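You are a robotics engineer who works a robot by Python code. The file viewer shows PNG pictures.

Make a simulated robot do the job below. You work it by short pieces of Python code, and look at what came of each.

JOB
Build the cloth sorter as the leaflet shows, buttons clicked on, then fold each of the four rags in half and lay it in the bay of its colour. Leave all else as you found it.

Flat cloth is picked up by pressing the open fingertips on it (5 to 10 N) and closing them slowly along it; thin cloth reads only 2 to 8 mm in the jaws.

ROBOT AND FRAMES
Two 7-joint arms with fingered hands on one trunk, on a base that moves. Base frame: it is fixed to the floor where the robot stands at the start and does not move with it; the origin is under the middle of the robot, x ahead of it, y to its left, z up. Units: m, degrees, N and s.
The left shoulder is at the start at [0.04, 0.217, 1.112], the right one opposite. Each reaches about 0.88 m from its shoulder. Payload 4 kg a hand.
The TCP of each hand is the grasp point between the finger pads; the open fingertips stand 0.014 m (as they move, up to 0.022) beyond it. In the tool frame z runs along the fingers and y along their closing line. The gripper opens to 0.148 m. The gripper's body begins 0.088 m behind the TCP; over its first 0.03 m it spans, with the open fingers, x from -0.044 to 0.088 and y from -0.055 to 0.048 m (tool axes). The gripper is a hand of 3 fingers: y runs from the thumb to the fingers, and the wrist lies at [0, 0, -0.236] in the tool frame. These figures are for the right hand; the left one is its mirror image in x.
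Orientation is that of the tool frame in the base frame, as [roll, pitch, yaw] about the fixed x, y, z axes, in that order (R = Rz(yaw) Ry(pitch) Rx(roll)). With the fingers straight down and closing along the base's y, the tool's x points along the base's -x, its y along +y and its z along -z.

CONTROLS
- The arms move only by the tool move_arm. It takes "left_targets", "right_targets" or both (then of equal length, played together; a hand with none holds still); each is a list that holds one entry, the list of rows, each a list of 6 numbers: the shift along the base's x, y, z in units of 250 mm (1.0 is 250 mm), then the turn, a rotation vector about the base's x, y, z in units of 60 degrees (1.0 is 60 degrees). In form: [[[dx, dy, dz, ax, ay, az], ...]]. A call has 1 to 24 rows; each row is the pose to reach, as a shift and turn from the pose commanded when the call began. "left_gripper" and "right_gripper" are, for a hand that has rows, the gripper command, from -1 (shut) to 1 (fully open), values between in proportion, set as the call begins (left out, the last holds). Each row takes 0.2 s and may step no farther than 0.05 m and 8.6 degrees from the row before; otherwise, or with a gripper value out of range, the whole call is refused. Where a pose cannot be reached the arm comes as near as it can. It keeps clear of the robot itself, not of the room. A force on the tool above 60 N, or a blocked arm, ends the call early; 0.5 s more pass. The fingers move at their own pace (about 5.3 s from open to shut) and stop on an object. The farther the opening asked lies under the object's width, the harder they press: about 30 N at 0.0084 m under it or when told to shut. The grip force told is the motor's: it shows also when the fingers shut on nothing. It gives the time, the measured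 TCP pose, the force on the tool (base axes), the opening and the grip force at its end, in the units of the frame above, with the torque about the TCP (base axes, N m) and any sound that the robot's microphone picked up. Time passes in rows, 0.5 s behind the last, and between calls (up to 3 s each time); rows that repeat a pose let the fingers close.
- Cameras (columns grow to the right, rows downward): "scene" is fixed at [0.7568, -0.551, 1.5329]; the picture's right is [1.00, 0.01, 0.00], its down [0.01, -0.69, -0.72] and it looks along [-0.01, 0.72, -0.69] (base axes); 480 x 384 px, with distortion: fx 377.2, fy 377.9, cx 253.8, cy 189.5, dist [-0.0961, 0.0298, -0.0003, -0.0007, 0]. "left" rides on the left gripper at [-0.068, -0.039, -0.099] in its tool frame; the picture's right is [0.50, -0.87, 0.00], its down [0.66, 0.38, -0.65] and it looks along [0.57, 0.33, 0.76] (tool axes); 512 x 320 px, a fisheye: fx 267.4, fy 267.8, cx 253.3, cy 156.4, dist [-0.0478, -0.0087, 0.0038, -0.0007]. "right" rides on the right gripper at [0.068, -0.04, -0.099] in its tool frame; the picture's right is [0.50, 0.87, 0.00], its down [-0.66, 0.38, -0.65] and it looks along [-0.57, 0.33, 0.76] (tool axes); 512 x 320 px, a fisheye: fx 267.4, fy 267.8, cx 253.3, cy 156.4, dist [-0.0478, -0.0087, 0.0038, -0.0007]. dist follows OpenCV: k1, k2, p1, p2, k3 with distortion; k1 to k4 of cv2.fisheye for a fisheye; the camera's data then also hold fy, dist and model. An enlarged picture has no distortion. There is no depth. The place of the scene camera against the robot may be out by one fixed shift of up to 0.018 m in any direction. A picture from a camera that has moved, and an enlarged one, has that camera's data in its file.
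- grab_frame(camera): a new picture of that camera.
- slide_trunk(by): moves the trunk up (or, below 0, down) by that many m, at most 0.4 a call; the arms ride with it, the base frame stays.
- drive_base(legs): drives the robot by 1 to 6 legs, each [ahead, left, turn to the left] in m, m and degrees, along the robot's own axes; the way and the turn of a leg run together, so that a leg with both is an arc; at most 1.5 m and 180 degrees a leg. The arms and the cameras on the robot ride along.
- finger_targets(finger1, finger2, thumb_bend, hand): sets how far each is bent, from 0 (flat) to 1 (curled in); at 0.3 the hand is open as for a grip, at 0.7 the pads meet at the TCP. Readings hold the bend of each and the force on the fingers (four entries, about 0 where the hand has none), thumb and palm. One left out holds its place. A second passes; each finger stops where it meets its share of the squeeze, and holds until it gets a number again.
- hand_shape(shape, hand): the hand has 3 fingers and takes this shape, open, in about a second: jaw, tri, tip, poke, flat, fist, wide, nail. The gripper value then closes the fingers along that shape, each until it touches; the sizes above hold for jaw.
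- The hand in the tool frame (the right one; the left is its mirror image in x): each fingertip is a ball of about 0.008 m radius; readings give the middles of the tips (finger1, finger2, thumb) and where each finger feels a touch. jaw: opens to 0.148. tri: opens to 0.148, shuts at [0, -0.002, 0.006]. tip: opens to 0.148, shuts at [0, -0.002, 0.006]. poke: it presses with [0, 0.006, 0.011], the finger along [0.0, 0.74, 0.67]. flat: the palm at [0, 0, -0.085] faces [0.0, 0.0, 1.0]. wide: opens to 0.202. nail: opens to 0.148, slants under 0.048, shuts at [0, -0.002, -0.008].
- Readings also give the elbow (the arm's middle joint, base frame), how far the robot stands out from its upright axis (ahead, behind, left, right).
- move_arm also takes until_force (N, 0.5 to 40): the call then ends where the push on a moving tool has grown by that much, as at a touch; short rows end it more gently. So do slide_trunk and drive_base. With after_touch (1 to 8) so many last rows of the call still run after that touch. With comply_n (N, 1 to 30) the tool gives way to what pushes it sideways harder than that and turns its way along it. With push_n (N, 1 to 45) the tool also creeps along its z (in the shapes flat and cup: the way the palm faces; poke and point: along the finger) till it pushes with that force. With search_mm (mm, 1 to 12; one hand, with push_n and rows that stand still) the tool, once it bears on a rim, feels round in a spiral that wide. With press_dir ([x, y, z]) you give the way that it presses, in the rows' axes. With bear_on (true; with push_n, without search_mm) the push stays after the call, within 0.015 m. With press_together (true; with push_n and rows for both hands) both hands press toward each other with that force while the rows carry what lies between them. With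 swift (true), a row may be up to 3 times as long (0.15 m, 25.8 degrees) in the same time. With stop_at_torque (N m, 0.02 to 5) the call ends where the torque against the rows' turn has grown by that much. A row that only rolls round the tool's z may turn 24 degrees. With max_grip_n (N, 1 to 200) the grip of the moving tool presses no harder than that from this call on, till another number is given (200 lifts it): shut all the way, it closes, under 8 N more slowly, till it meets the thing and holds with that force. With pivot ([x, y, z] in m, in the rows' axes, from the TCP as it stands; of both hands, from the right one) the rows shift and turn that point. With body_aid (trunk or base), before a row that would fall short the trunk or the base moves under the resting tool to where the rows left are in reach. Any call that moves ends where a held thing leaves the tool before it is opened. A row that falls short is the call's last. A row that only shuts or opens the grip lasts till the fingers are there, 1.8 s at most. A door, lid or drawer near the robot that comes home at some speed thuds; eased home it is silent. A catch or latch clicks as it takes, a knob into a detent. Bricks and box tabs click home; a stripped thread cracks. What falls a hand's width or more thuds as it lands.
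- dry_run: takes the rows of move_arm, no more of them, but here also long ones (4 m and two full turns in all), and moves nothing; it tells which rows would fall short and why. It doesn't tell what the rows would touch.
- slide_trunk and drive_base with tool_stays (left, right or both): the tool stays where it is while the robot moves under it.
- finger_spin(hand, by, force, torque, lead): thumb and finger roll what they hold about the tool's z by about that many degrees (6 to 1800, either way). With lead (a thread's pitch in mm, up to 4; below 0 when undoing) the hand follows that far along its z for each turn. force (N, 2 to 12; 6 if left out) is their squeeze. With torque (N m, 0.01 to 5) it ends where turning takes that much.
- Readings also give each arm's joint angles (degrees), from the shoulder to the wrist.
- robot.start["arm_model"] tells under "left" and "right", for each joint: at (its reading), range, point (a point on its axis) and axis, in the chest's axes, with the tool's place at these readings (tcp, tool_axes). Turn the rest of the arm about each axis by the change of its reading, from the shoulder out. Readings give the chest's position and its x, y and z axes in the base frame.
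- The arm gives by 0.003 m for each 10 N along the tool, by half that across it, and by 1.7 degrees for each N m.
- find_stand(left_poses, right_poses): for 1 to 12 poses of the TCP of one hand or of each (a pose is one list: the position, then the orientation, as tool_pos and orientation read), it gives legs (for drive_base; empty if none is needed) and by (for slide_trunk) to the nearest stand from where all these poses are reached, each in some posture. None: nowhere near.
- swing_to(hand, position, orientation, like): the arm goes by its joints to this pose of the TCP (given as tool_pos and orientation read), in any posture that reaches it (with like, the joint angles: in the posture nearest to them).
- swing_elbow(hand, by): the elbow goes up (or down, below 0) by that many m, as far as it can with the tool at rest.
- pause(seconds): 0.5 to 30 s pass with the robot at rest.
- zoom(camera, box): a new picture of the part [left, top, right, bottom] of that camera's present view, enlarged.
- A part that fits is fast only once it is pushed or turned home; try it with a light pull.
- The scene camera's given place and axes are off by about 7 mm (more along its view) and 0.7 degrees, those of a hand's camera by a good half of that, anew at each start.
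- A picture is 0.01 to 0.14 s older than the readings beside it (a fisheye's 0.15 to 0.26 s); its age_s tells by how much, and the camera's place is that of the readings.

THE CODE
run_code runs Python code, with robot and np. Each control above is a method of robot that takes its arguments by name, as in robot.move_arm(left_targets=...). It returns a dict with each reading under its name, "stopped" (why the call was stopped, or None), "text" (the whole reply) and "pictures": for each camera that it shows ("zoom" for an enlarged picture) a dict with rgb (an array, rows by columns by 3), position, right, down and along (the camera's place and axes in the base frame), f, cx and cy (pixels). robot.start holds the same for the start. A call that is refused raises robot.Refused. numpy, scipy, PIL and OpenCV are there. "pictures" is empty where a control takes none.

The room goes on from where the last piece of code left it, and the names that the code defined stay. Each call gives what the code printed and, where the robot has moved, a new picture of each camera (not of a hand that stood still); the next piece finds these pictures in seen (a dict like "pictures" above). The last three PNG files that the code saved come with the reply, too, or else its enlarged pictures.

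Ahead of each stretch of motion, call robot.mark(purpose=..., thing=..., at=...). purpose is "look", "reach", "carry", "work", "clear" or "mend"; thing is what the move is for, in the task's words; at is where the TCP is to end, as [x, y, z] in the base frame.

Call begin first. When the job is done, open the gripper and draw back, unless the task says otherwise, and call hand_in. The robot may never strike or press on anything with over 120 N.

Request:
begin()

```text
The code runs in /workdir/runs/start0.
time: 0.0
left_tool_pos: [0.3954, 0.2203, 1.0872]
left_orientation: [-179.9, -0.1, -180.0]
left_ft_force: [0.0, 0.0, 0.0]
left_wrist_torque: [0.0, 0.0, 0.0]
left_opening: 0.148
left_finger_force: 0.1
left_shape: jaw
left_bend: [0.3, 0.3, 0.3]
left_finger forces: [0.0, 0.1, 0.0, 0.1, 0.1, 0.0]
left_fingertips: [[-0.0702, 0.0408, 0.0057], [0.0715, 0.0408, 0.0055], [-0.0002, -0.0817, 0.0057]]
left_joint angles: [117.0, 46.7, -84.0, 113.4, -111.2, 133.1, -67.6]
left_elbow: [0.281, 0.462, 1.238]
right_tool_pos: [0.4362, -0.1192, 1.0688]
right_orientation: [-180.0, -0.1, 179.9]
right_ft_force: [0.0, 0.0, 0.0]
right_wrist_torque: [0.0, 0.0, 0.0]
right_opening: 0.148
right_finger_force: 0.0
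right_shape: jaw
right_bend: [0.3, 0.3, 0.3]
right_finger forces: [0.0, 0.1, 0.0, 0.1, 0.0, 0.0]
right_fingertips: [[0.071, 0.0412, 0.0067], [-0.071, 0.0406, 0.006], [0.0, -0.0821, 0.0056]]
right_joint angles: [110.2, 30.4, -80.9, 104.2, -115.2, 130.4, 120.8]
right_elbow: [0.348, -0.375, 1.23]
trunk travel left (down, up): [-0.282, 0.224]
robot x, y, heading: [0.0018, 0.006, 0.0]
stands out: [0.52, 0.28, 0.53, 0.44]
chest position: [0.0048, 0.0006, 1.1112]
chest axes: [[1.0, 0.0, -0.0043], [0.0, 1.0, -0.0005], [0.0043, 0.0005, 1.0]]
at 0 s; pictures: scene, right, left
```

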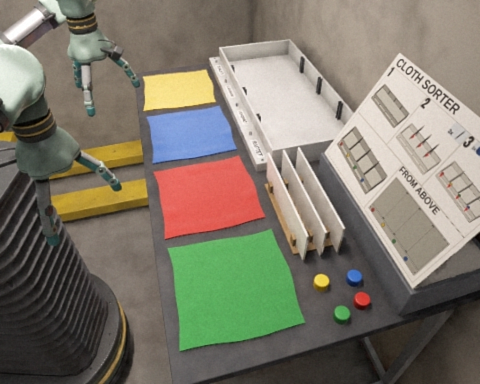

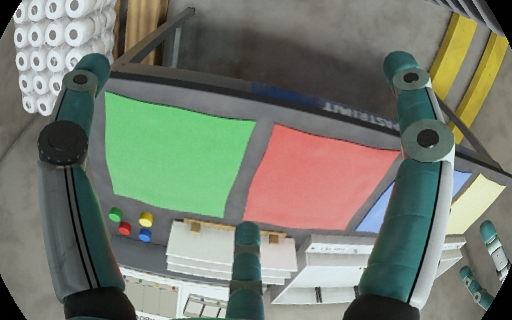

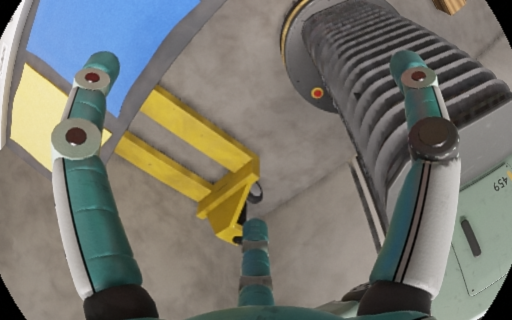

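```python
import numpy as np, cv2
from PIL import Image
print(robot.start.keys())
for k,v in robot.start['pictures'].items():
    print(k, {a:(b if a!='rgb' else b.shape) for a,b in v.items()})
z=robot.zoom(camera='scene', box=[320,45,480,300])
print(z['text'])
print({a:(b if a!='rgb' else b.shape) for a,b in z['pictures']['zoom'].items()})
Image.fromarray(z['pictures']['zoom']['rgb']).save('leaf.png')
z=robot.zoom(camera='scene', box=[195,30,365,180])
Image.fromarray(z['pictures']['zoom']['rgb']).save('tray.png')
z=robot.zoom(camera='scene', box=[250,135,400,335])
Image.fromarray(z['pictures']['zoom']['rgb']).save('div.png')
```

```text
dict_keys(['stopped', 'text', 'time', 'left_tool_pos', 'left_orientation', 'left_ft_force', 'left_wrist_torque', 'left_opening', 'left_finger_force', 'left_shape', 'left_bend', 'left_finger forces', 'left_fingertips', 'left_joint angles', 'left_elbow', 'right_tool_pos', 'right_orientation', 'right_ft_force', 'right_wrist_torque', 'right_opening', 'right_finger_force', 'right_shape', 'right_bend', 'right_finger forces', 'right_fingertips', 'right_joint angles', 'right_elbow', 'trunk travel left (down, up)', 'robot x, y, heading', 'stands out', 'chest position', 'chest axes', 'pictures', 'arm_model'])
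scene {'position': array([ 0.7568, -0.551 ,  1.5329]), 'right': array([0.9999, 0.0115, 0.    ]), 'down': array([ 0.008 , -0.6948, -0.7192]), 'along': array([-0.0083,  0.7191, -0.6948]), 'f': 377.2, 'cx': 253.8, 'cy': 189.5, 'fy': 377.9, 'dist': array([-0.0961,  0.0298, -0.0003, -0.0007,  0.    ]), 'model': 'radial', 'age_s': 0.025, 'rgb': (384, 480, 3)}
right {'position': array([ 0.3679, -0.1586,  1.1687]), 'right': array([-0.4976,  0.8674,  0.0028]), 'down': array([0.6578, 0.3752, 0.6531]), 'along': array([ 0.5654,  0.3268, -0.7573]), 'f': 267.4, 'cx': 253.3, 'cy': 156.4, 'fy': 267.8, 'dist': array([-0.0478, -0.0087,  0.0038, -0.0007]), 'model': 'fisheye', 'age_s': 0.195, 'rgb': (320, 512, 3)}
left {'position': array([0.4629, 0.1805, 1.1858]), 'right': array([-5.004e-01, -8.658e-01,  5.000e-04]), 'down': array([-0.6544,  0.3786,  0.6544]), 'along': array([-0.5668,  0.3271, -0.7561]), 'f': 267.4, 'cx': 253.3, 'cy': 156.4, 'fy': 267.8, 'dist': array([-0.0478, -0.0087,  0.0038, -0.0007]), 'model': 'fisheye', 'age_s': 0.232, 'rgb': (320, 512, 3)}
1.44 times; it has an f, cx and cy of its own
{'position': array([ 0.7568, -0.551 ,  1.5329]), 'right': array([0.9999, 0.0115, 0.    ]), 'down': array([ 0.008 , -0.6948, -0.7192]), 'along': array([-0.0083,  0.7191, -0.6948]), 'f': 544.6, 'cx': 88.9, 'cy': 217.8, 'age_s': 0.025, 'rgb': (384, 480, 3)}
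at 0 s; pictures: leaf.png, tray.png, div.png
```

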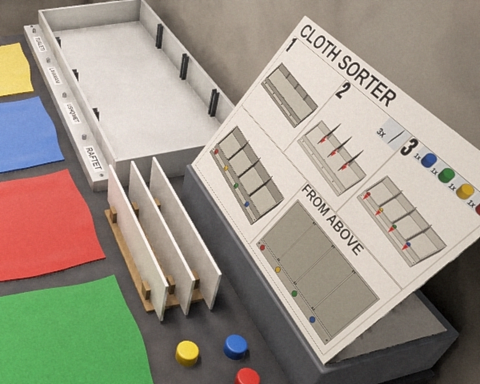

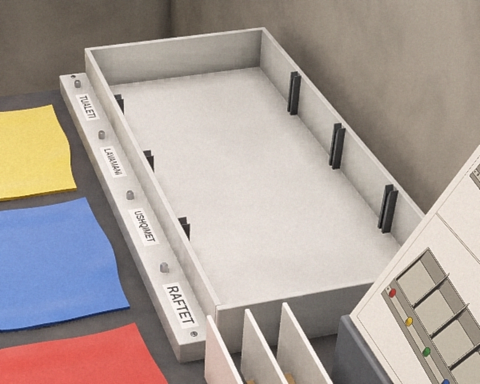

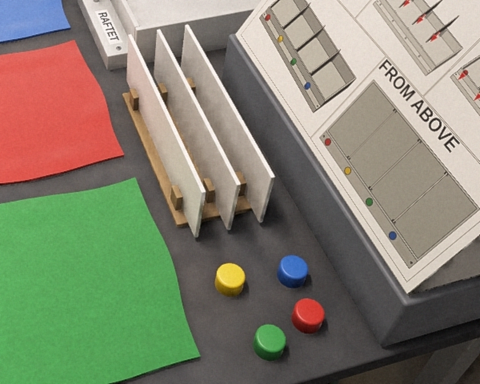

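```python
def zs(cam, box, name, scale=2):
    z=robot.zoom(camera=cam, box=box)
    p=z['pictures']['zoom']
    im=Image.fromarray(p['rgb'])
    if scale!=1: im=im.resize((im.width*scale, im.height*scale), Image.LANCZOS)
    im.save(name)
    return p
a=zs('scene',[360,170,460,285],'l1.png')
a=zs('scene',[390,90,480,180],'l2.png')
a=zs('scene',[410,125,480,235],'l3.png')
```

```text
at 0 s; pictures: l1.png, l2.png, l3.png
```

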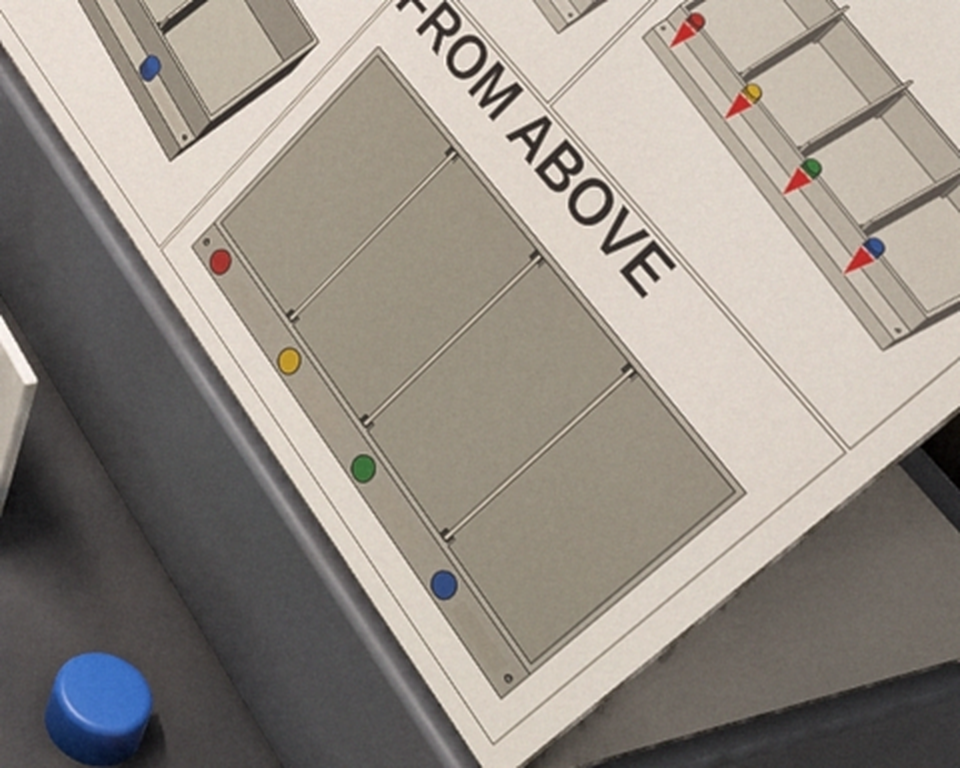

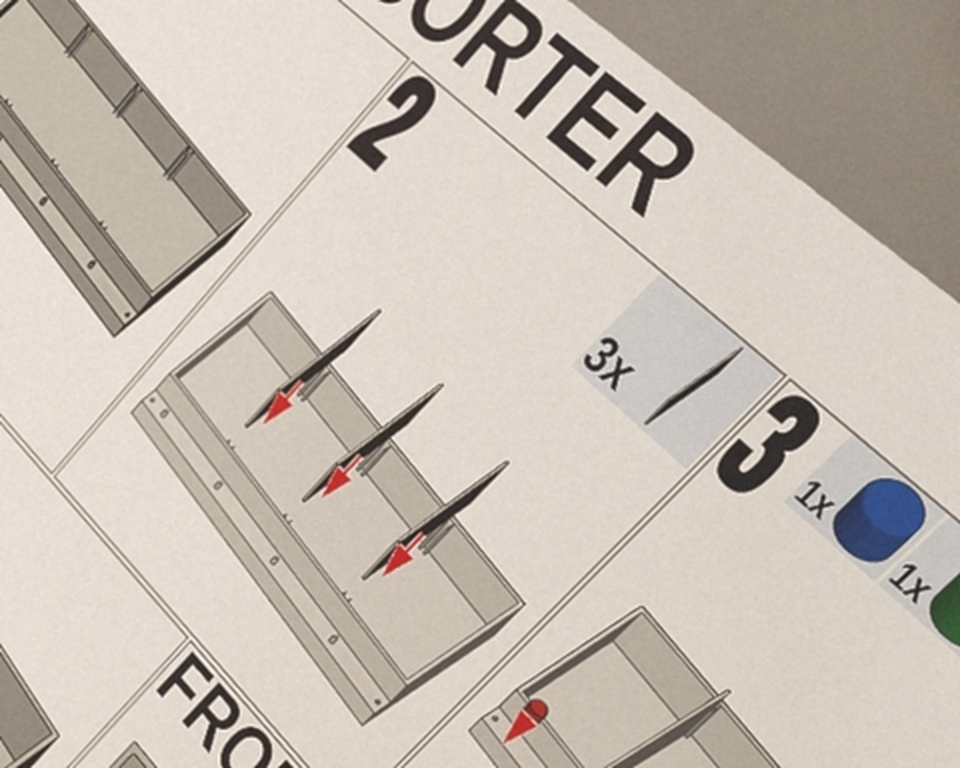

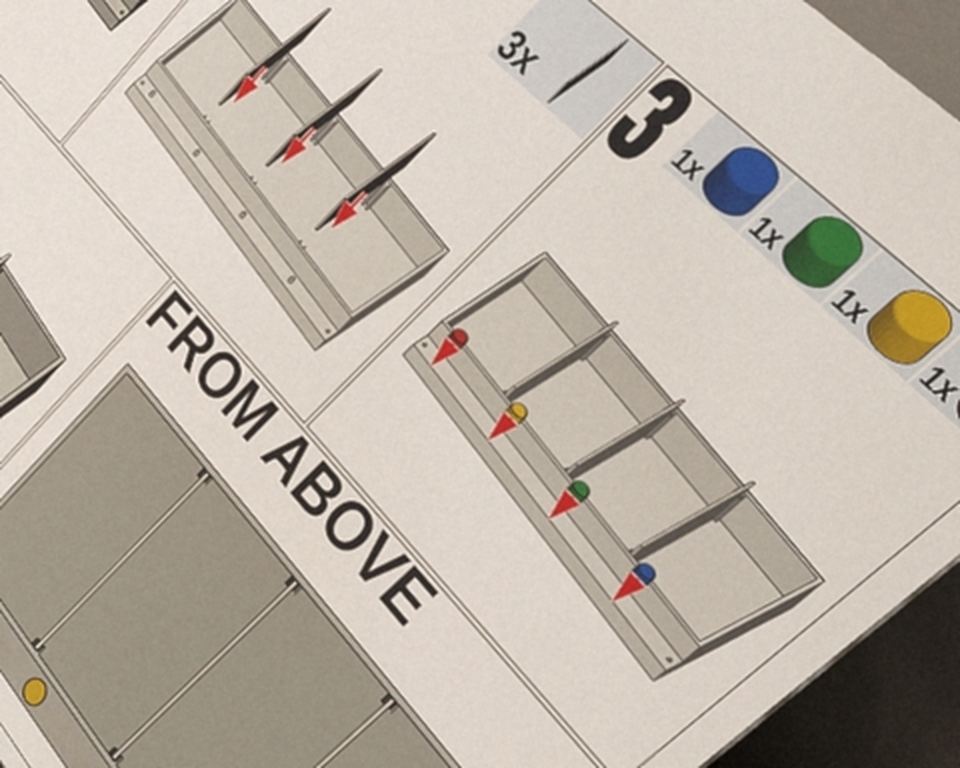

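```python
a=zs('scene',[205,35,295,115],'t1.png')
a=zs('scene',[235,95,355,180],'t2.png')
a=zs('scene',[255,140,365,270],'t3.png')
```

```text
at 0 s; pictures: t1.png, t2.png, t3.png
```

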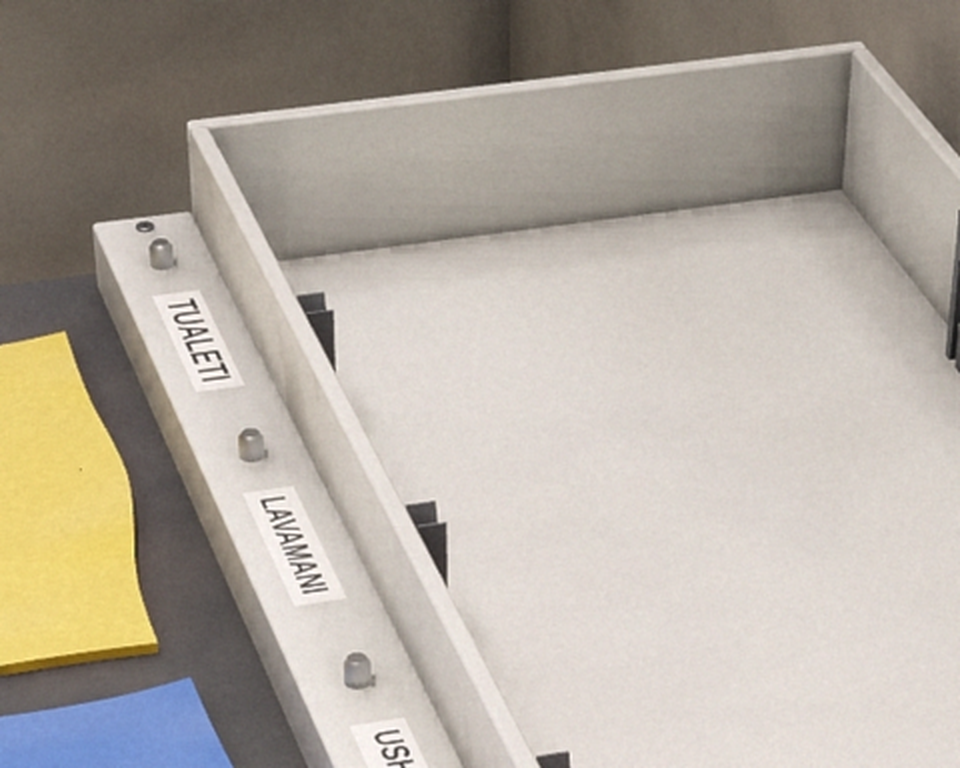

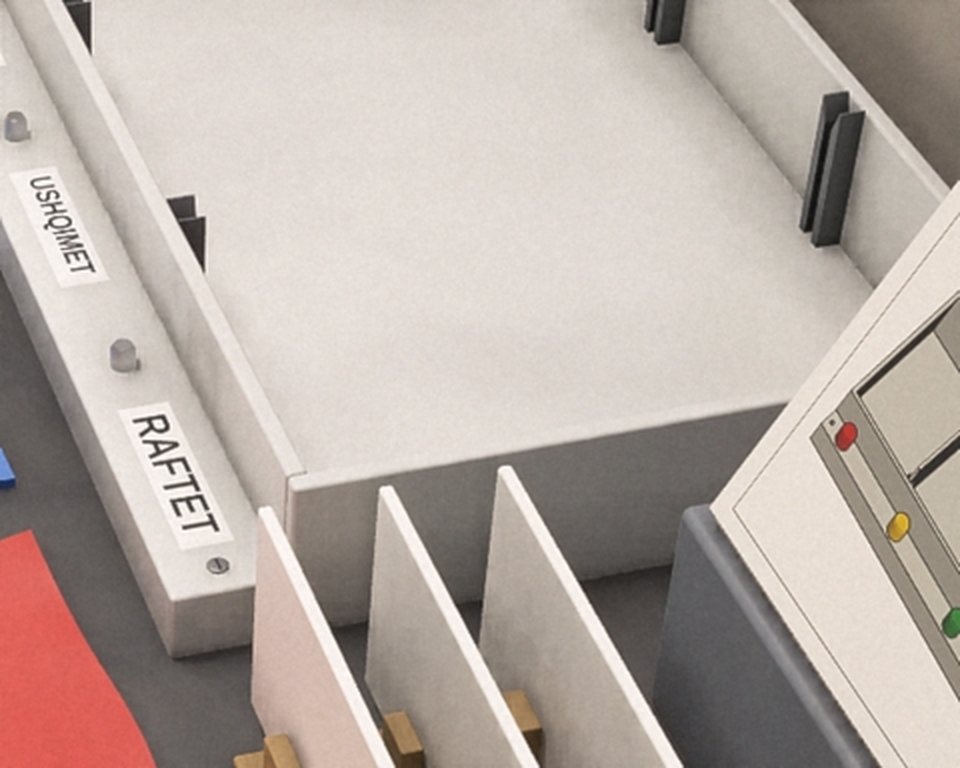

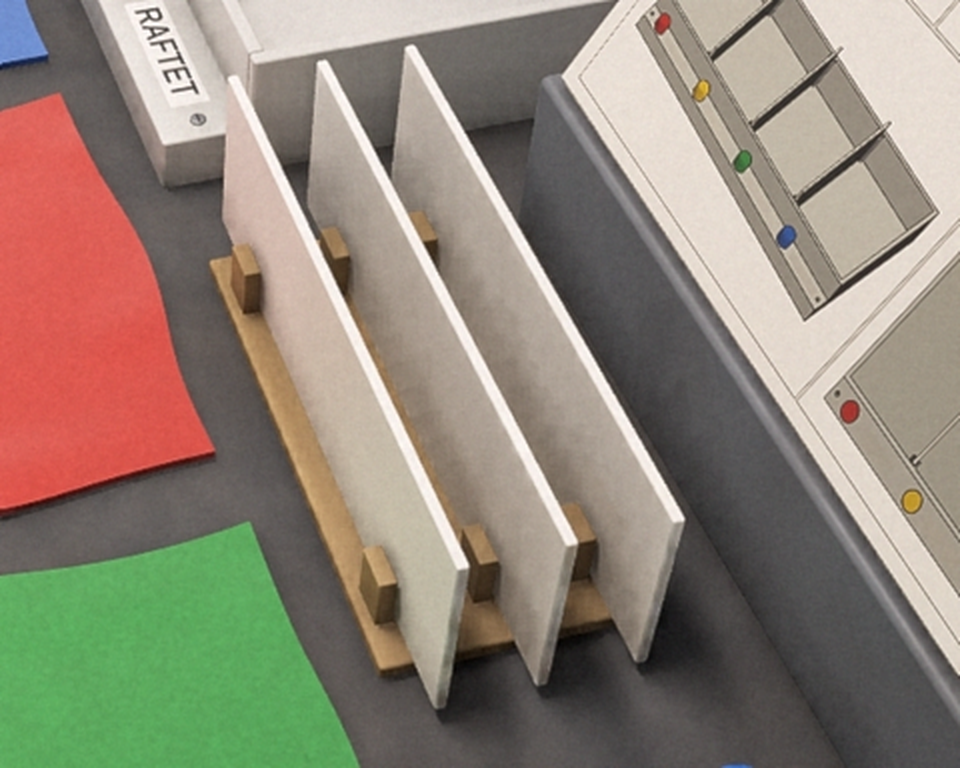

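```python
a=zs('right',[150,200,320,320],'r1.png')
a=zs('right',[90,190,170,260],'r2.png')
a=zs('right',[260,200,480,320],'r3.png')
```

```text
at 0 s; pictures: r1.png, r2.png, r3.png
```

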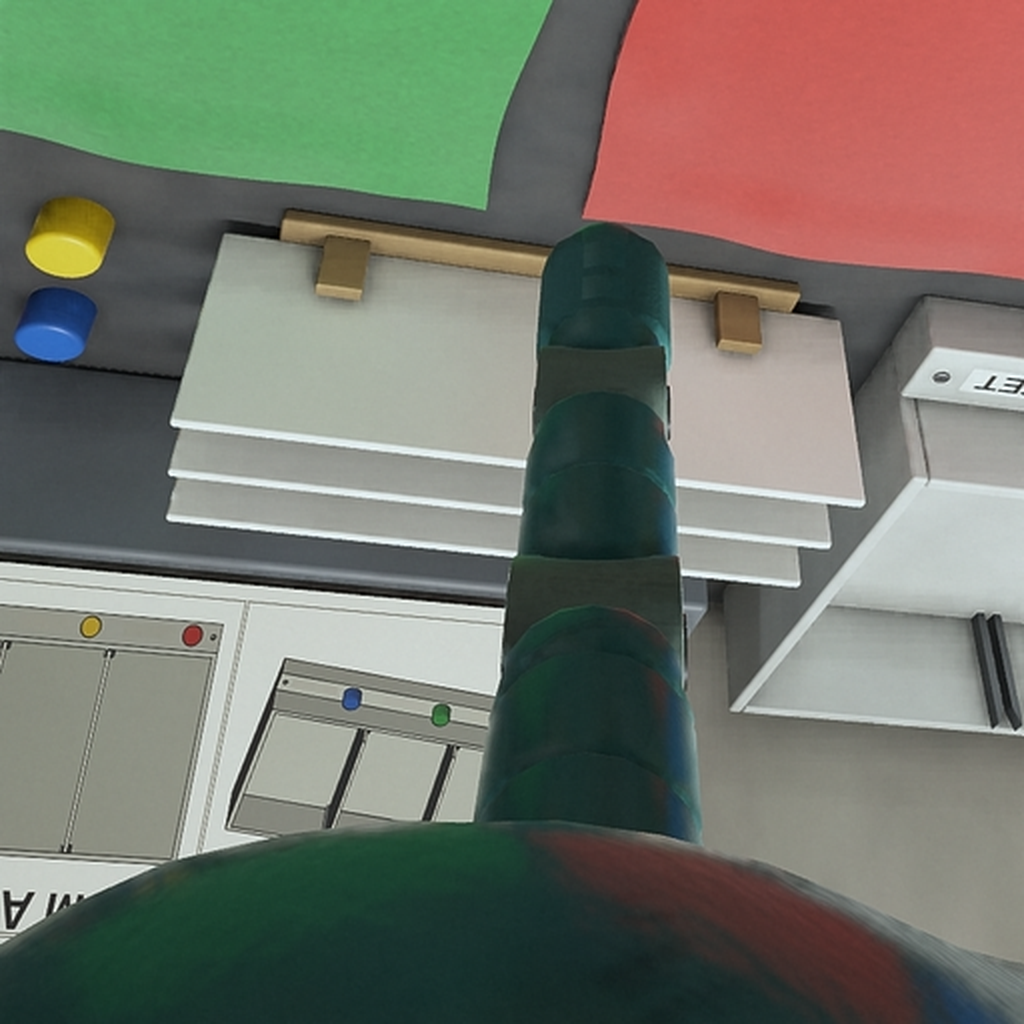

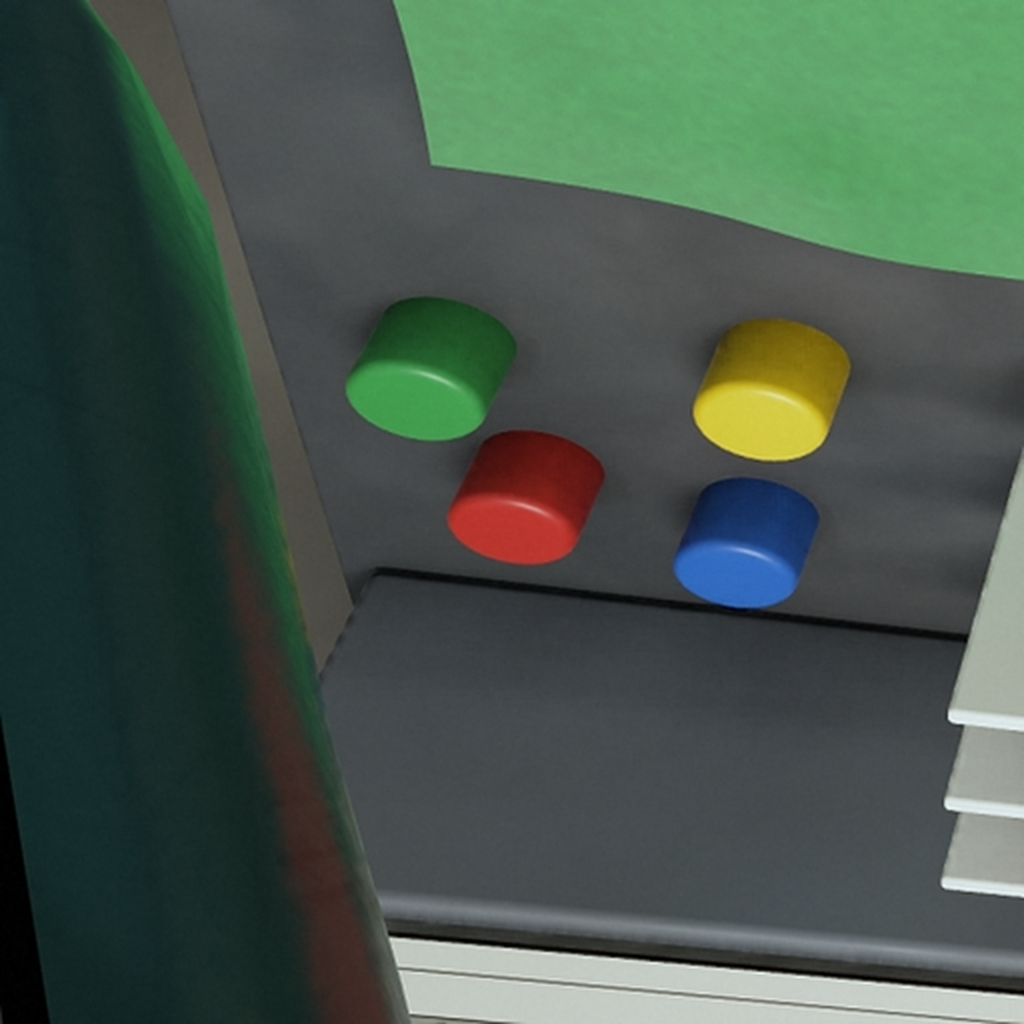

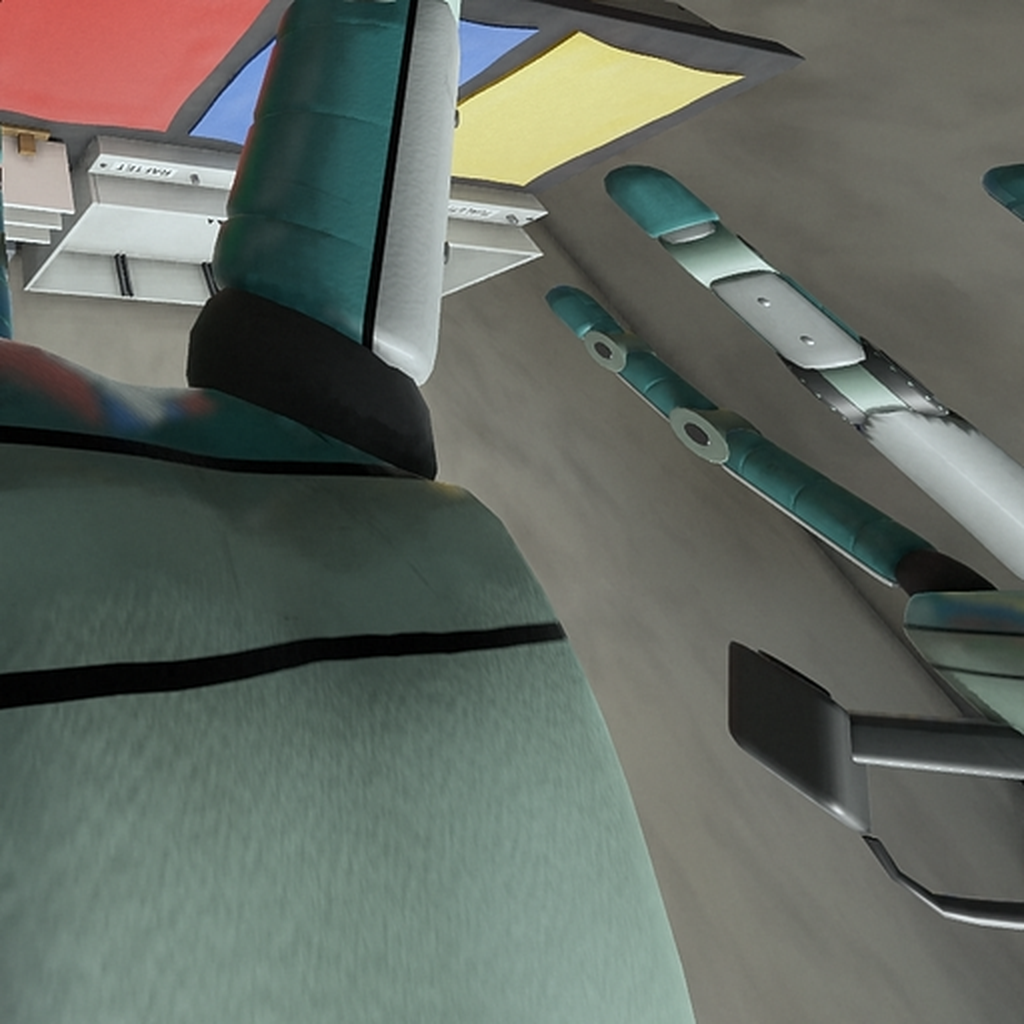

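```python
from scipy.spatial.transform import Rotation as Rot
from scipy.optimize import least_squares
np.set_printoptions(precision=4, suppress=True, linewidth=160)
def Kof(p): return np.array([[p['f'],0,p['cx']],[0,p.get('fy',p['f']),p['cy']],[0,0,1.]])
def Rof(p):
    R=np.array([p['right'],p['down'],p['along']],float).T
    U,S,Vt=np.linalg.svd(R); return U@Vt
def ray(p,u,v,s=1):
    u=(u+.5)/s-.5; v=(v+.5)/s-.5
    m=p.get('model')
    pt=np.array([[[u,v]]],float)
    if m=='fisheye':
        x,y=cv2.fisheye.undistortPoints(pt,Kof(p),np.array(p['dist'],float))[0,0]
    elif m=='radial':
        x,y=cv2.undistortPointsIter(pt,Kof(p),np.array(p['dist'],float),None,None,(3,100,1e-9))[0,0]
    else:
        x=(u-p['cx'])/p['f']; y=(v-p['cy'])/p.get('fy',p['f'])
    d=Rof(p)@np.array([x,y,1.]); return np.array(p['position'],float), d/np.linalg.norm(d)
def proj(p,X,s=1):
    X=np.atleast_2d(np.array(X,float)); c=(X-p['position'])@Rof(p)
    m=p.get('model')
    if m=='fisheye':
        r=np.hypot(c[:,0],c[:,1]); th=np.arctan2(r,c[:,2]); k=p['dist']
        td=th*(1+k[0]*th**2+k[1]*th**4+k[2]*th**6+k[3]*th**8)
        uv=np.c_[p['f']*td*c[:,0]/np.maximum(r,1e-9)+p['cx'],p['fy']*td*c[:,1]/np.maximum(r,1e-9)+p['cy']]
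    elif m=='radial':
        uv=cv2.projectPoints(c.reshape(-1,1,3),np.zeros(3),np.zeros(3),Kof(p),np.array(p['dist'],float))[0][:,0]
    else:
        uv=np.c_[p['f']*c[:,0]/c[:,2]+p['cx'],p.get('fy',p['f'])*c[:,1]/c[:,2]+p['cy']]
    return (uv+.5)*s-.5
def tri(*rays):
    A=np.zeros((3,3));b=np.zeros(3)
    for o,d in rays:
        M=np.eye(3)-np.outer(d,d);A+=M;b+=M@o
    X=np.linalg.solve(A,b)
    return X,[round(float(np.linalg.norm(np.cross(X-o,d))),4) for o,d in rays]
def onz(r,z):
    o,d=r; return o+d*(z-o[2])/d[2]
def zz(cam,box): return robot.zoom(camera=cam,box=box)['pictures']['zoom']
S0=robot.start['pictures']['scene']; R0=robot.start['pictures']['right']; L0=robot.start['pictures']['left']
t1=zz('scene',[205,35,295,115]); t2=zz('scene',[235,95,355,180]); t3=zz('scene',[255,140,365,270])
r1=zz('right',[150,200,320,320]); r2=zz('right',[90,190,170,260]); r3=zz('right',[260,200,480,320])
print({a:b for a,b in r1.items() if a!='rgb'})
pairs={
'd1 near top':(t3,(462,569),r1,(174,423)),
'd2 near top':(t3,(570,545),r1,(171,472)),
'd3 near top':(t3,(678,520),r1,(169,518)),
'd1 far top':(t3,(234,77),r1,(862,503)),
'd2 far top':(t3,(323,62),r1,(829,545)),
'd3 far top':(t3,(411,47),r1,(798,584)),
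'd1 near bot':(t3,(438,708),r1,(224,234)),
'green corner':(t3,(249,522),r1,(486,209)),
'red corner':(t3,(214,453),r1,(584,216)),
'screw':(t2,(217,565),r1,(941,377)),
'ledge corner top':(t2,(172,600),r1,(935,349)),
'ledge corner bot':(t2,(174,657),r1,(923,296)),
'wall corner':(t2,(292,478),r1,(918,480)),
'rack corner':(t3,(381,674),r1,(288,209)),
}
for k,(p,a,q,b) in pairs.items():
    print(k,*tri(ray(p,*a,2),ray(q,*b,2)))
```

```text
{'position': array([ 0.3679, -0.1586,  1.1687]), 'right': array([-0.4976,  0.8674,  0.0028]), 'down': array([0.6578, 0.3752, 0.6531]), 'along': array([ 0.5654,  0.3268, -0.7573]), 'f': 644.1, 'cx': 316.5, 'cy': -47.8, 'age_s': 0.195}
d1 near top [ 0.8588 -0.0726  0.9313] [0.0056, 0.0056]
d2 near top [ 0.8974 -0.062   0.9317] [0.0057, 0.0057]
d3 near top [ 0.9368 -0.0509  0.9323] [0.0058, 0.0058]
d1 far top [0.786  0.196  0.9315] [0.0069, 0.0069]
d2 far top [0.825  0.2069 0.9317] [0.0067, 0.0067]
d3 far top [0.8641 0.2174 0.9323] [0.0066, 0.0066]
d1 near bot [ 0.8574 -0.0732  0.849 ] [0.0065, 0.0065]
green corner [0.7897 0.0173 0.8467] [0.0067, 0.0067]
red corner [0.7764 0.0567 0.8443] [0.0065, 0.0065]
screw [0.7712 0.2402 0.8708] [0.0074, 0.0074]
ledge corner top [0.7557 0.2244 0.8688] [0.0069, 0.0069]
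ledge corner bot [0.7563 0.2243 0.8423] [0.0075, 0.0075]
wall corner [0.7961 0.2389 0.9089] [0.0081, 0.0081]
rack corner [ 0.838  -0.0531  0.8416] [0.0069, 0.0069]
at 0 s; pictures: 017_zoom.png, 018_zoom.png, 019_zoom.png
```

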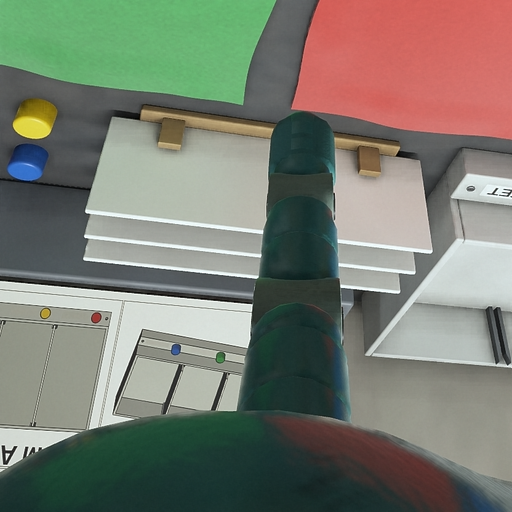

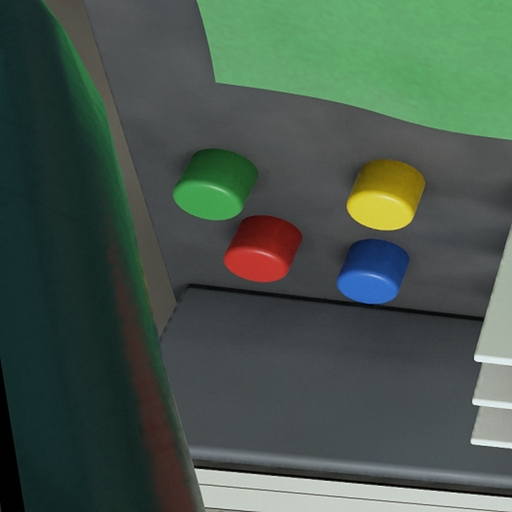

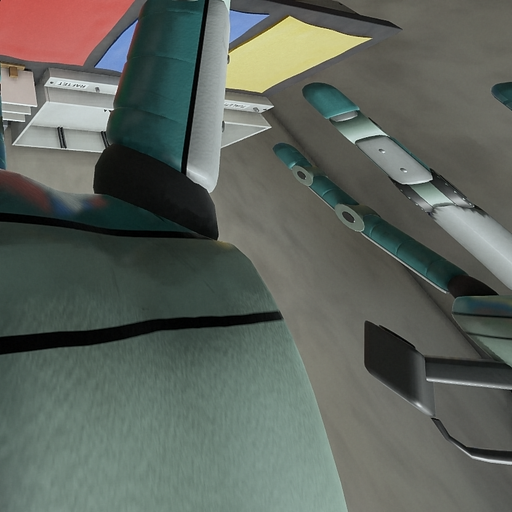

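```python
st=robot.start
def Rt(r,h): return Rot.from_euler('xyz',r[h+'_orientation'],degrees=True).as_matrix()
def tips(r,h): return np.array(r[h+'_tool_pos'])+np.array(r[h+'_fingertips'])@Rt(r,h).T
def draw(p,pts,name,s=2,rad=None,col=(255,0,255)):
    im=np.array(Image.fromarray(p['rgb']).resize((p['rgb'].shape[1]*s,p['rgb'].shape[0]*s),Image.LANCZOS))
    for X in pts:
        uv=proj(p,X,s)[0]
        if not np.all(np.abs(uv)<5000): continue
        cv2.drawMarker(im,(int(round(uv[0])),int(round(uv[1]))),col,cv2.MARKER_CROSS,9,1)
        if rad:
            r=rad*p['f']*s/np.linalg.norm(np.array(X)-p['position'])
            cv2.circle(im,(int(round(uv[0]*16)),int(round(uv[1]*16))),int(r*16),col,1,cv2.LINE_AA,4)
    Image.fromarray(im).save(name)
T=np.r_[tips(st,'left'),tips(st,'right')]
print(T); print(proj(S0,T))
f1=zz('scene',[60,45,160,125]); f2=zz('scene',[30,160,140,250])
draw(f1,T,'f1.png',rad=.008); draw(f2,T,'f2.png',rad=.008)
draw(R0,T,'f3.png',rad=.008)
print(proj(f1,T,2),proj(f2,T,2))
print(st['arm_model'])
```

```text
[[ 0.4656  0.2611  1.0813]
 [ 0.3239  0.2611  1.0818]
 [ 0.3956  0.1386  1.0816]
 [ 0.3653 -0.0779  1.0622]
 [ 0.5073 -0.0787  1.0627]
 [ 0.436  -0.2013  1.0632]]
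[[137.4174  89.4942]
 [ 80.8294  89.9901]
 [ 92.9389 117.6598]
 [ 42.5688 193.1072]
 [117.6496 193.983 ]
 [ 53.5347 247.8923]]
[[ 747.4272  437.6738]
 [ 212.6069  433.0489]
 [ 332.7085  692.4409]
 [-147.6814 1386.7054]
 [ 569.9699 1393.9448]
 [ -44.7847 1894.5279]] [[ 932.7549 -581.8916]
 [ 445.5217 -586.105 ]
 [ 554.9369 -349.7931]
 [ 117.291   282.6975]
 [ 771.0874  289.2927]
 [ 211.0321  745.3351]]
{'left': {'at': [117.04, 46.75, -84.0, 113.39, -111.19, 133.11, -67.63], 'range': [[-66.0, 170.0], [-23.0, 147.0], [-147.0, 147.0], [2.0, 144.0], [-164.0, 164.0], [-164.0, 164.0], [-172.0, 172.0]], 'point': [[0.0352, 0.1459, 0.0011], [0.0352, 0.216, 0.0011], [0.1019, 0.2958, 0.0355], [0.2755, 0.4615, 0.1287], [0.3265, 0.3921, 0.166], [0.3842, 0.2193, 0.2161], [0.3846, 0.2193, 0.1611]], 'axis': [[0.0, -1.0, -0.0005], [-0.4585, -0.0004, 0.8887], [-0.6089, -0.7282, -0.3145], [0.5237, -0.0712, -0.8489], [-0.3051, 0.9147, -0.2649], [0.3257, 0.8009, 0.5024], [-0.0077, 0.0003, 1.0]], 'slides': [False, False, False, False, False, False, False], 'tcp': [0.386, 0.2193, -0.0196], 'tool_axes': [[-1.0, 0.0001, -0.0077], [0.0001, 1.0, -0.0003], [0.0077, -0.0003, -1.0]]}, 'right': {'at': [110.15, 30.35, -80.91, 104.23, -115.17, 130.4, 120.83], 'range': [[-66.0, 170.0], [-23.0, 147.0], [-147.0, 147.0], [2.0, 144.0], [-164.0, 164.0], [-164.0, 164.0], [-172.0, 172.0]], 'point': [[0.0352, -0.147, 0.0009], [0.0352, -0.2171, 0.0009], [0.1238, -0.2725, 0.0338], [0.343, -0.3761, 0.1203], [0.3875, -0.3001, 0.1527], [0.4255, -0.1206, 0.1977], [0.4258, -0.1205, 0.1427]], 'axis': [[0.0, -1.0, -0.0005], [0.3486, 0.0005, -0.9373], [0.8088, -0.5054, 0.3005], [-0.419, -0.1368, 0.8976], [0.201, 0.9501, 0.2386], [-0.439, 0.7453, -0.5017], [0.0062, 0.0016, -1.0]], 'slides': [False, False, False, False, False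, False, False], 'tcp': [0.4269, -0.1202, -0.0379], 'tool_axes': [[-1.0, 0.0023, -0.0062], [0.0023, 1.0, 0.0016], [0.0062, 0.0016, -1.0]]}}
at 0 s; pictures: f1.png, f2.png, f3.png
```

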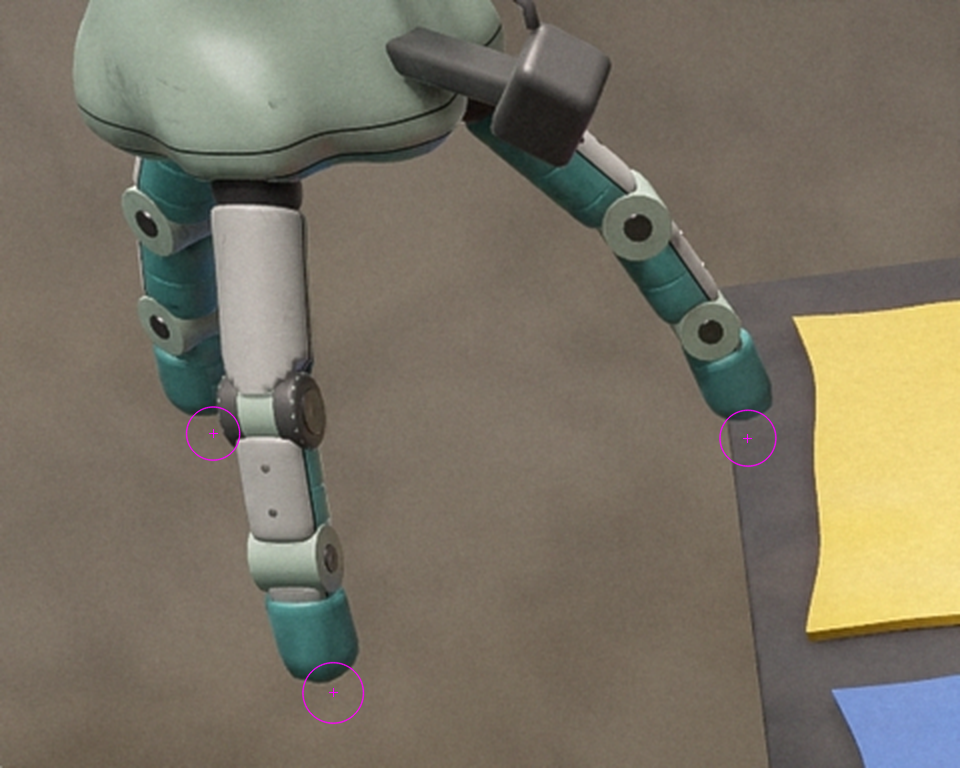

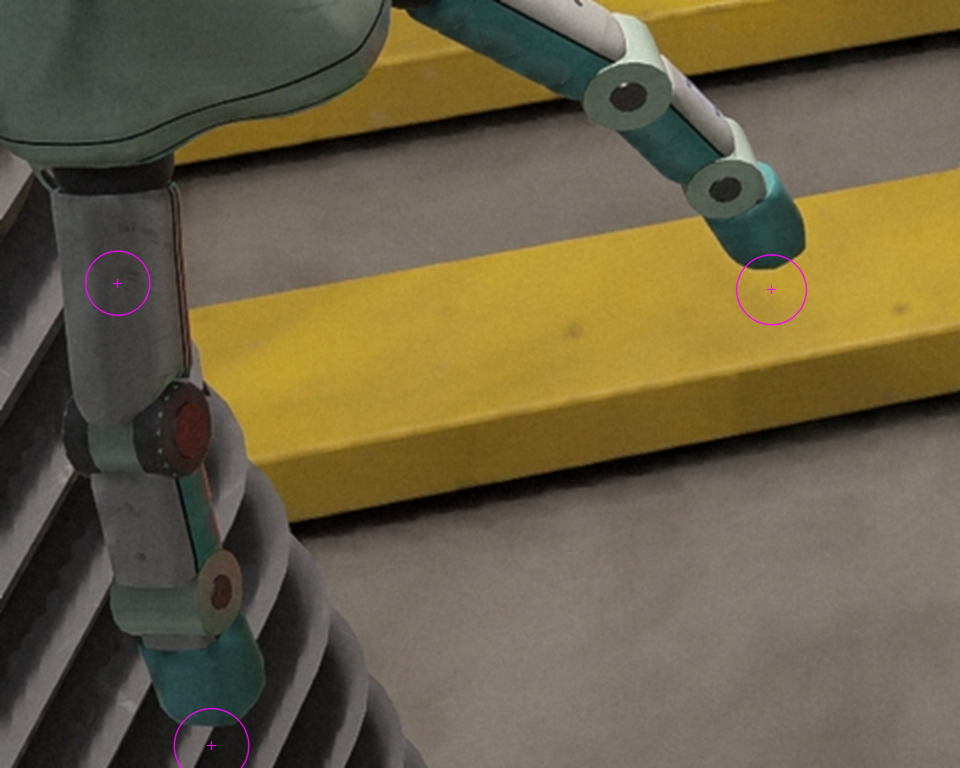

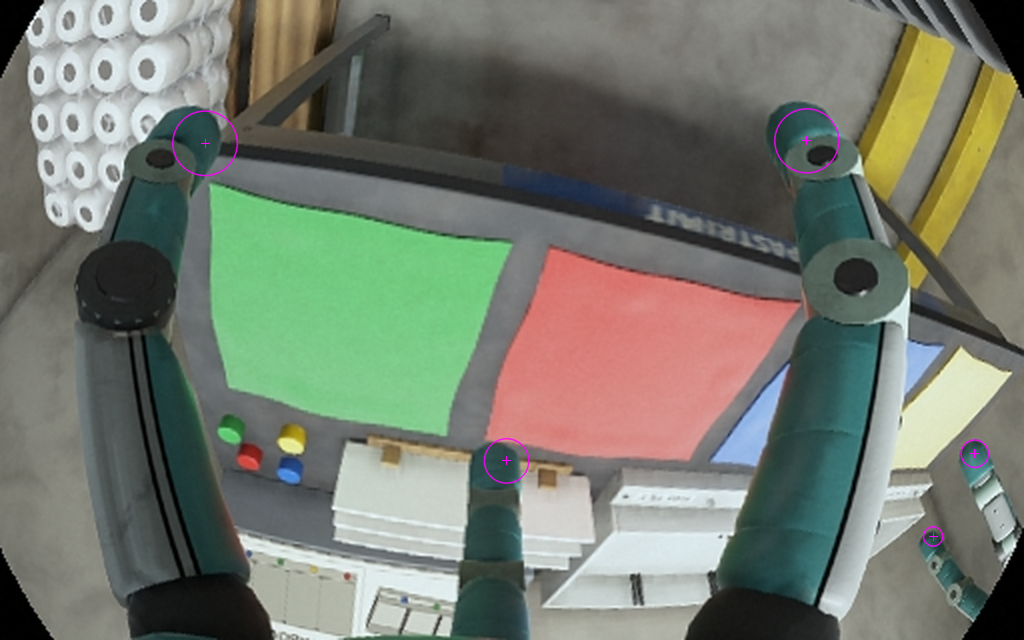

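```python
def mont(ps,name,pts=None,rad=None,s=1):
    ims=[]
    for p in ps:
        draw(p,pts if pts is not None else [],'_tmp.png',s=s,rad=rad); ims.append(np.array(Image.open('_tmp.png')))
    import os; os.remove('_tmp.png')
    Image.fromarray(np.hstack(ims)).save(name)
ra=zz('right',[55,35,135,115]); rb=zz('right',[207,195,287,275]); rc=zz('right',[360,35,440,115])
la=zz('left',[60,35,140,115]); lb=zz('left',[215,195,295,275]); lc=zz('left',[370,35,450,115])
mont([ra,rb,rc],'m1.png',T,.008); mont([la,lb,lc],'m2.png',T,.008)
draw(L0,T,'m3.png',rad=.008)
for p in (ra,rb,rc): print(proj(p,T[3:]))
for p in (la,lb,lc): print(proj(p,T[:3]))
```

```text
[[1481.7496  281.5554]
 [ 915.8836  844.2727]
 [ 345.8878  285.4132]]
[[1306.8026 -802.2879]
 [ 292.4024  206.4678]
 [-729.4012 -795.3722]]
[[  223.1011   270.101 ]
 [ -396.57     886.3242]
 [-1020.7638   274.3257]]
[[ 315.4701  282.6528]
 [ 912.3143  869.2096]
 [1504.8266  277.5852]]
[[-787.634  -794.4523]
 [ 243.0796  218.4957]
 [1266.3125 -803.2037]]
[[-986.4179  285.6356]
 [-405.8507  856.1959]
 [ 170.5029  280.7062]]
at 0 s; pictures: m1.png, m2.png, m3.png
```

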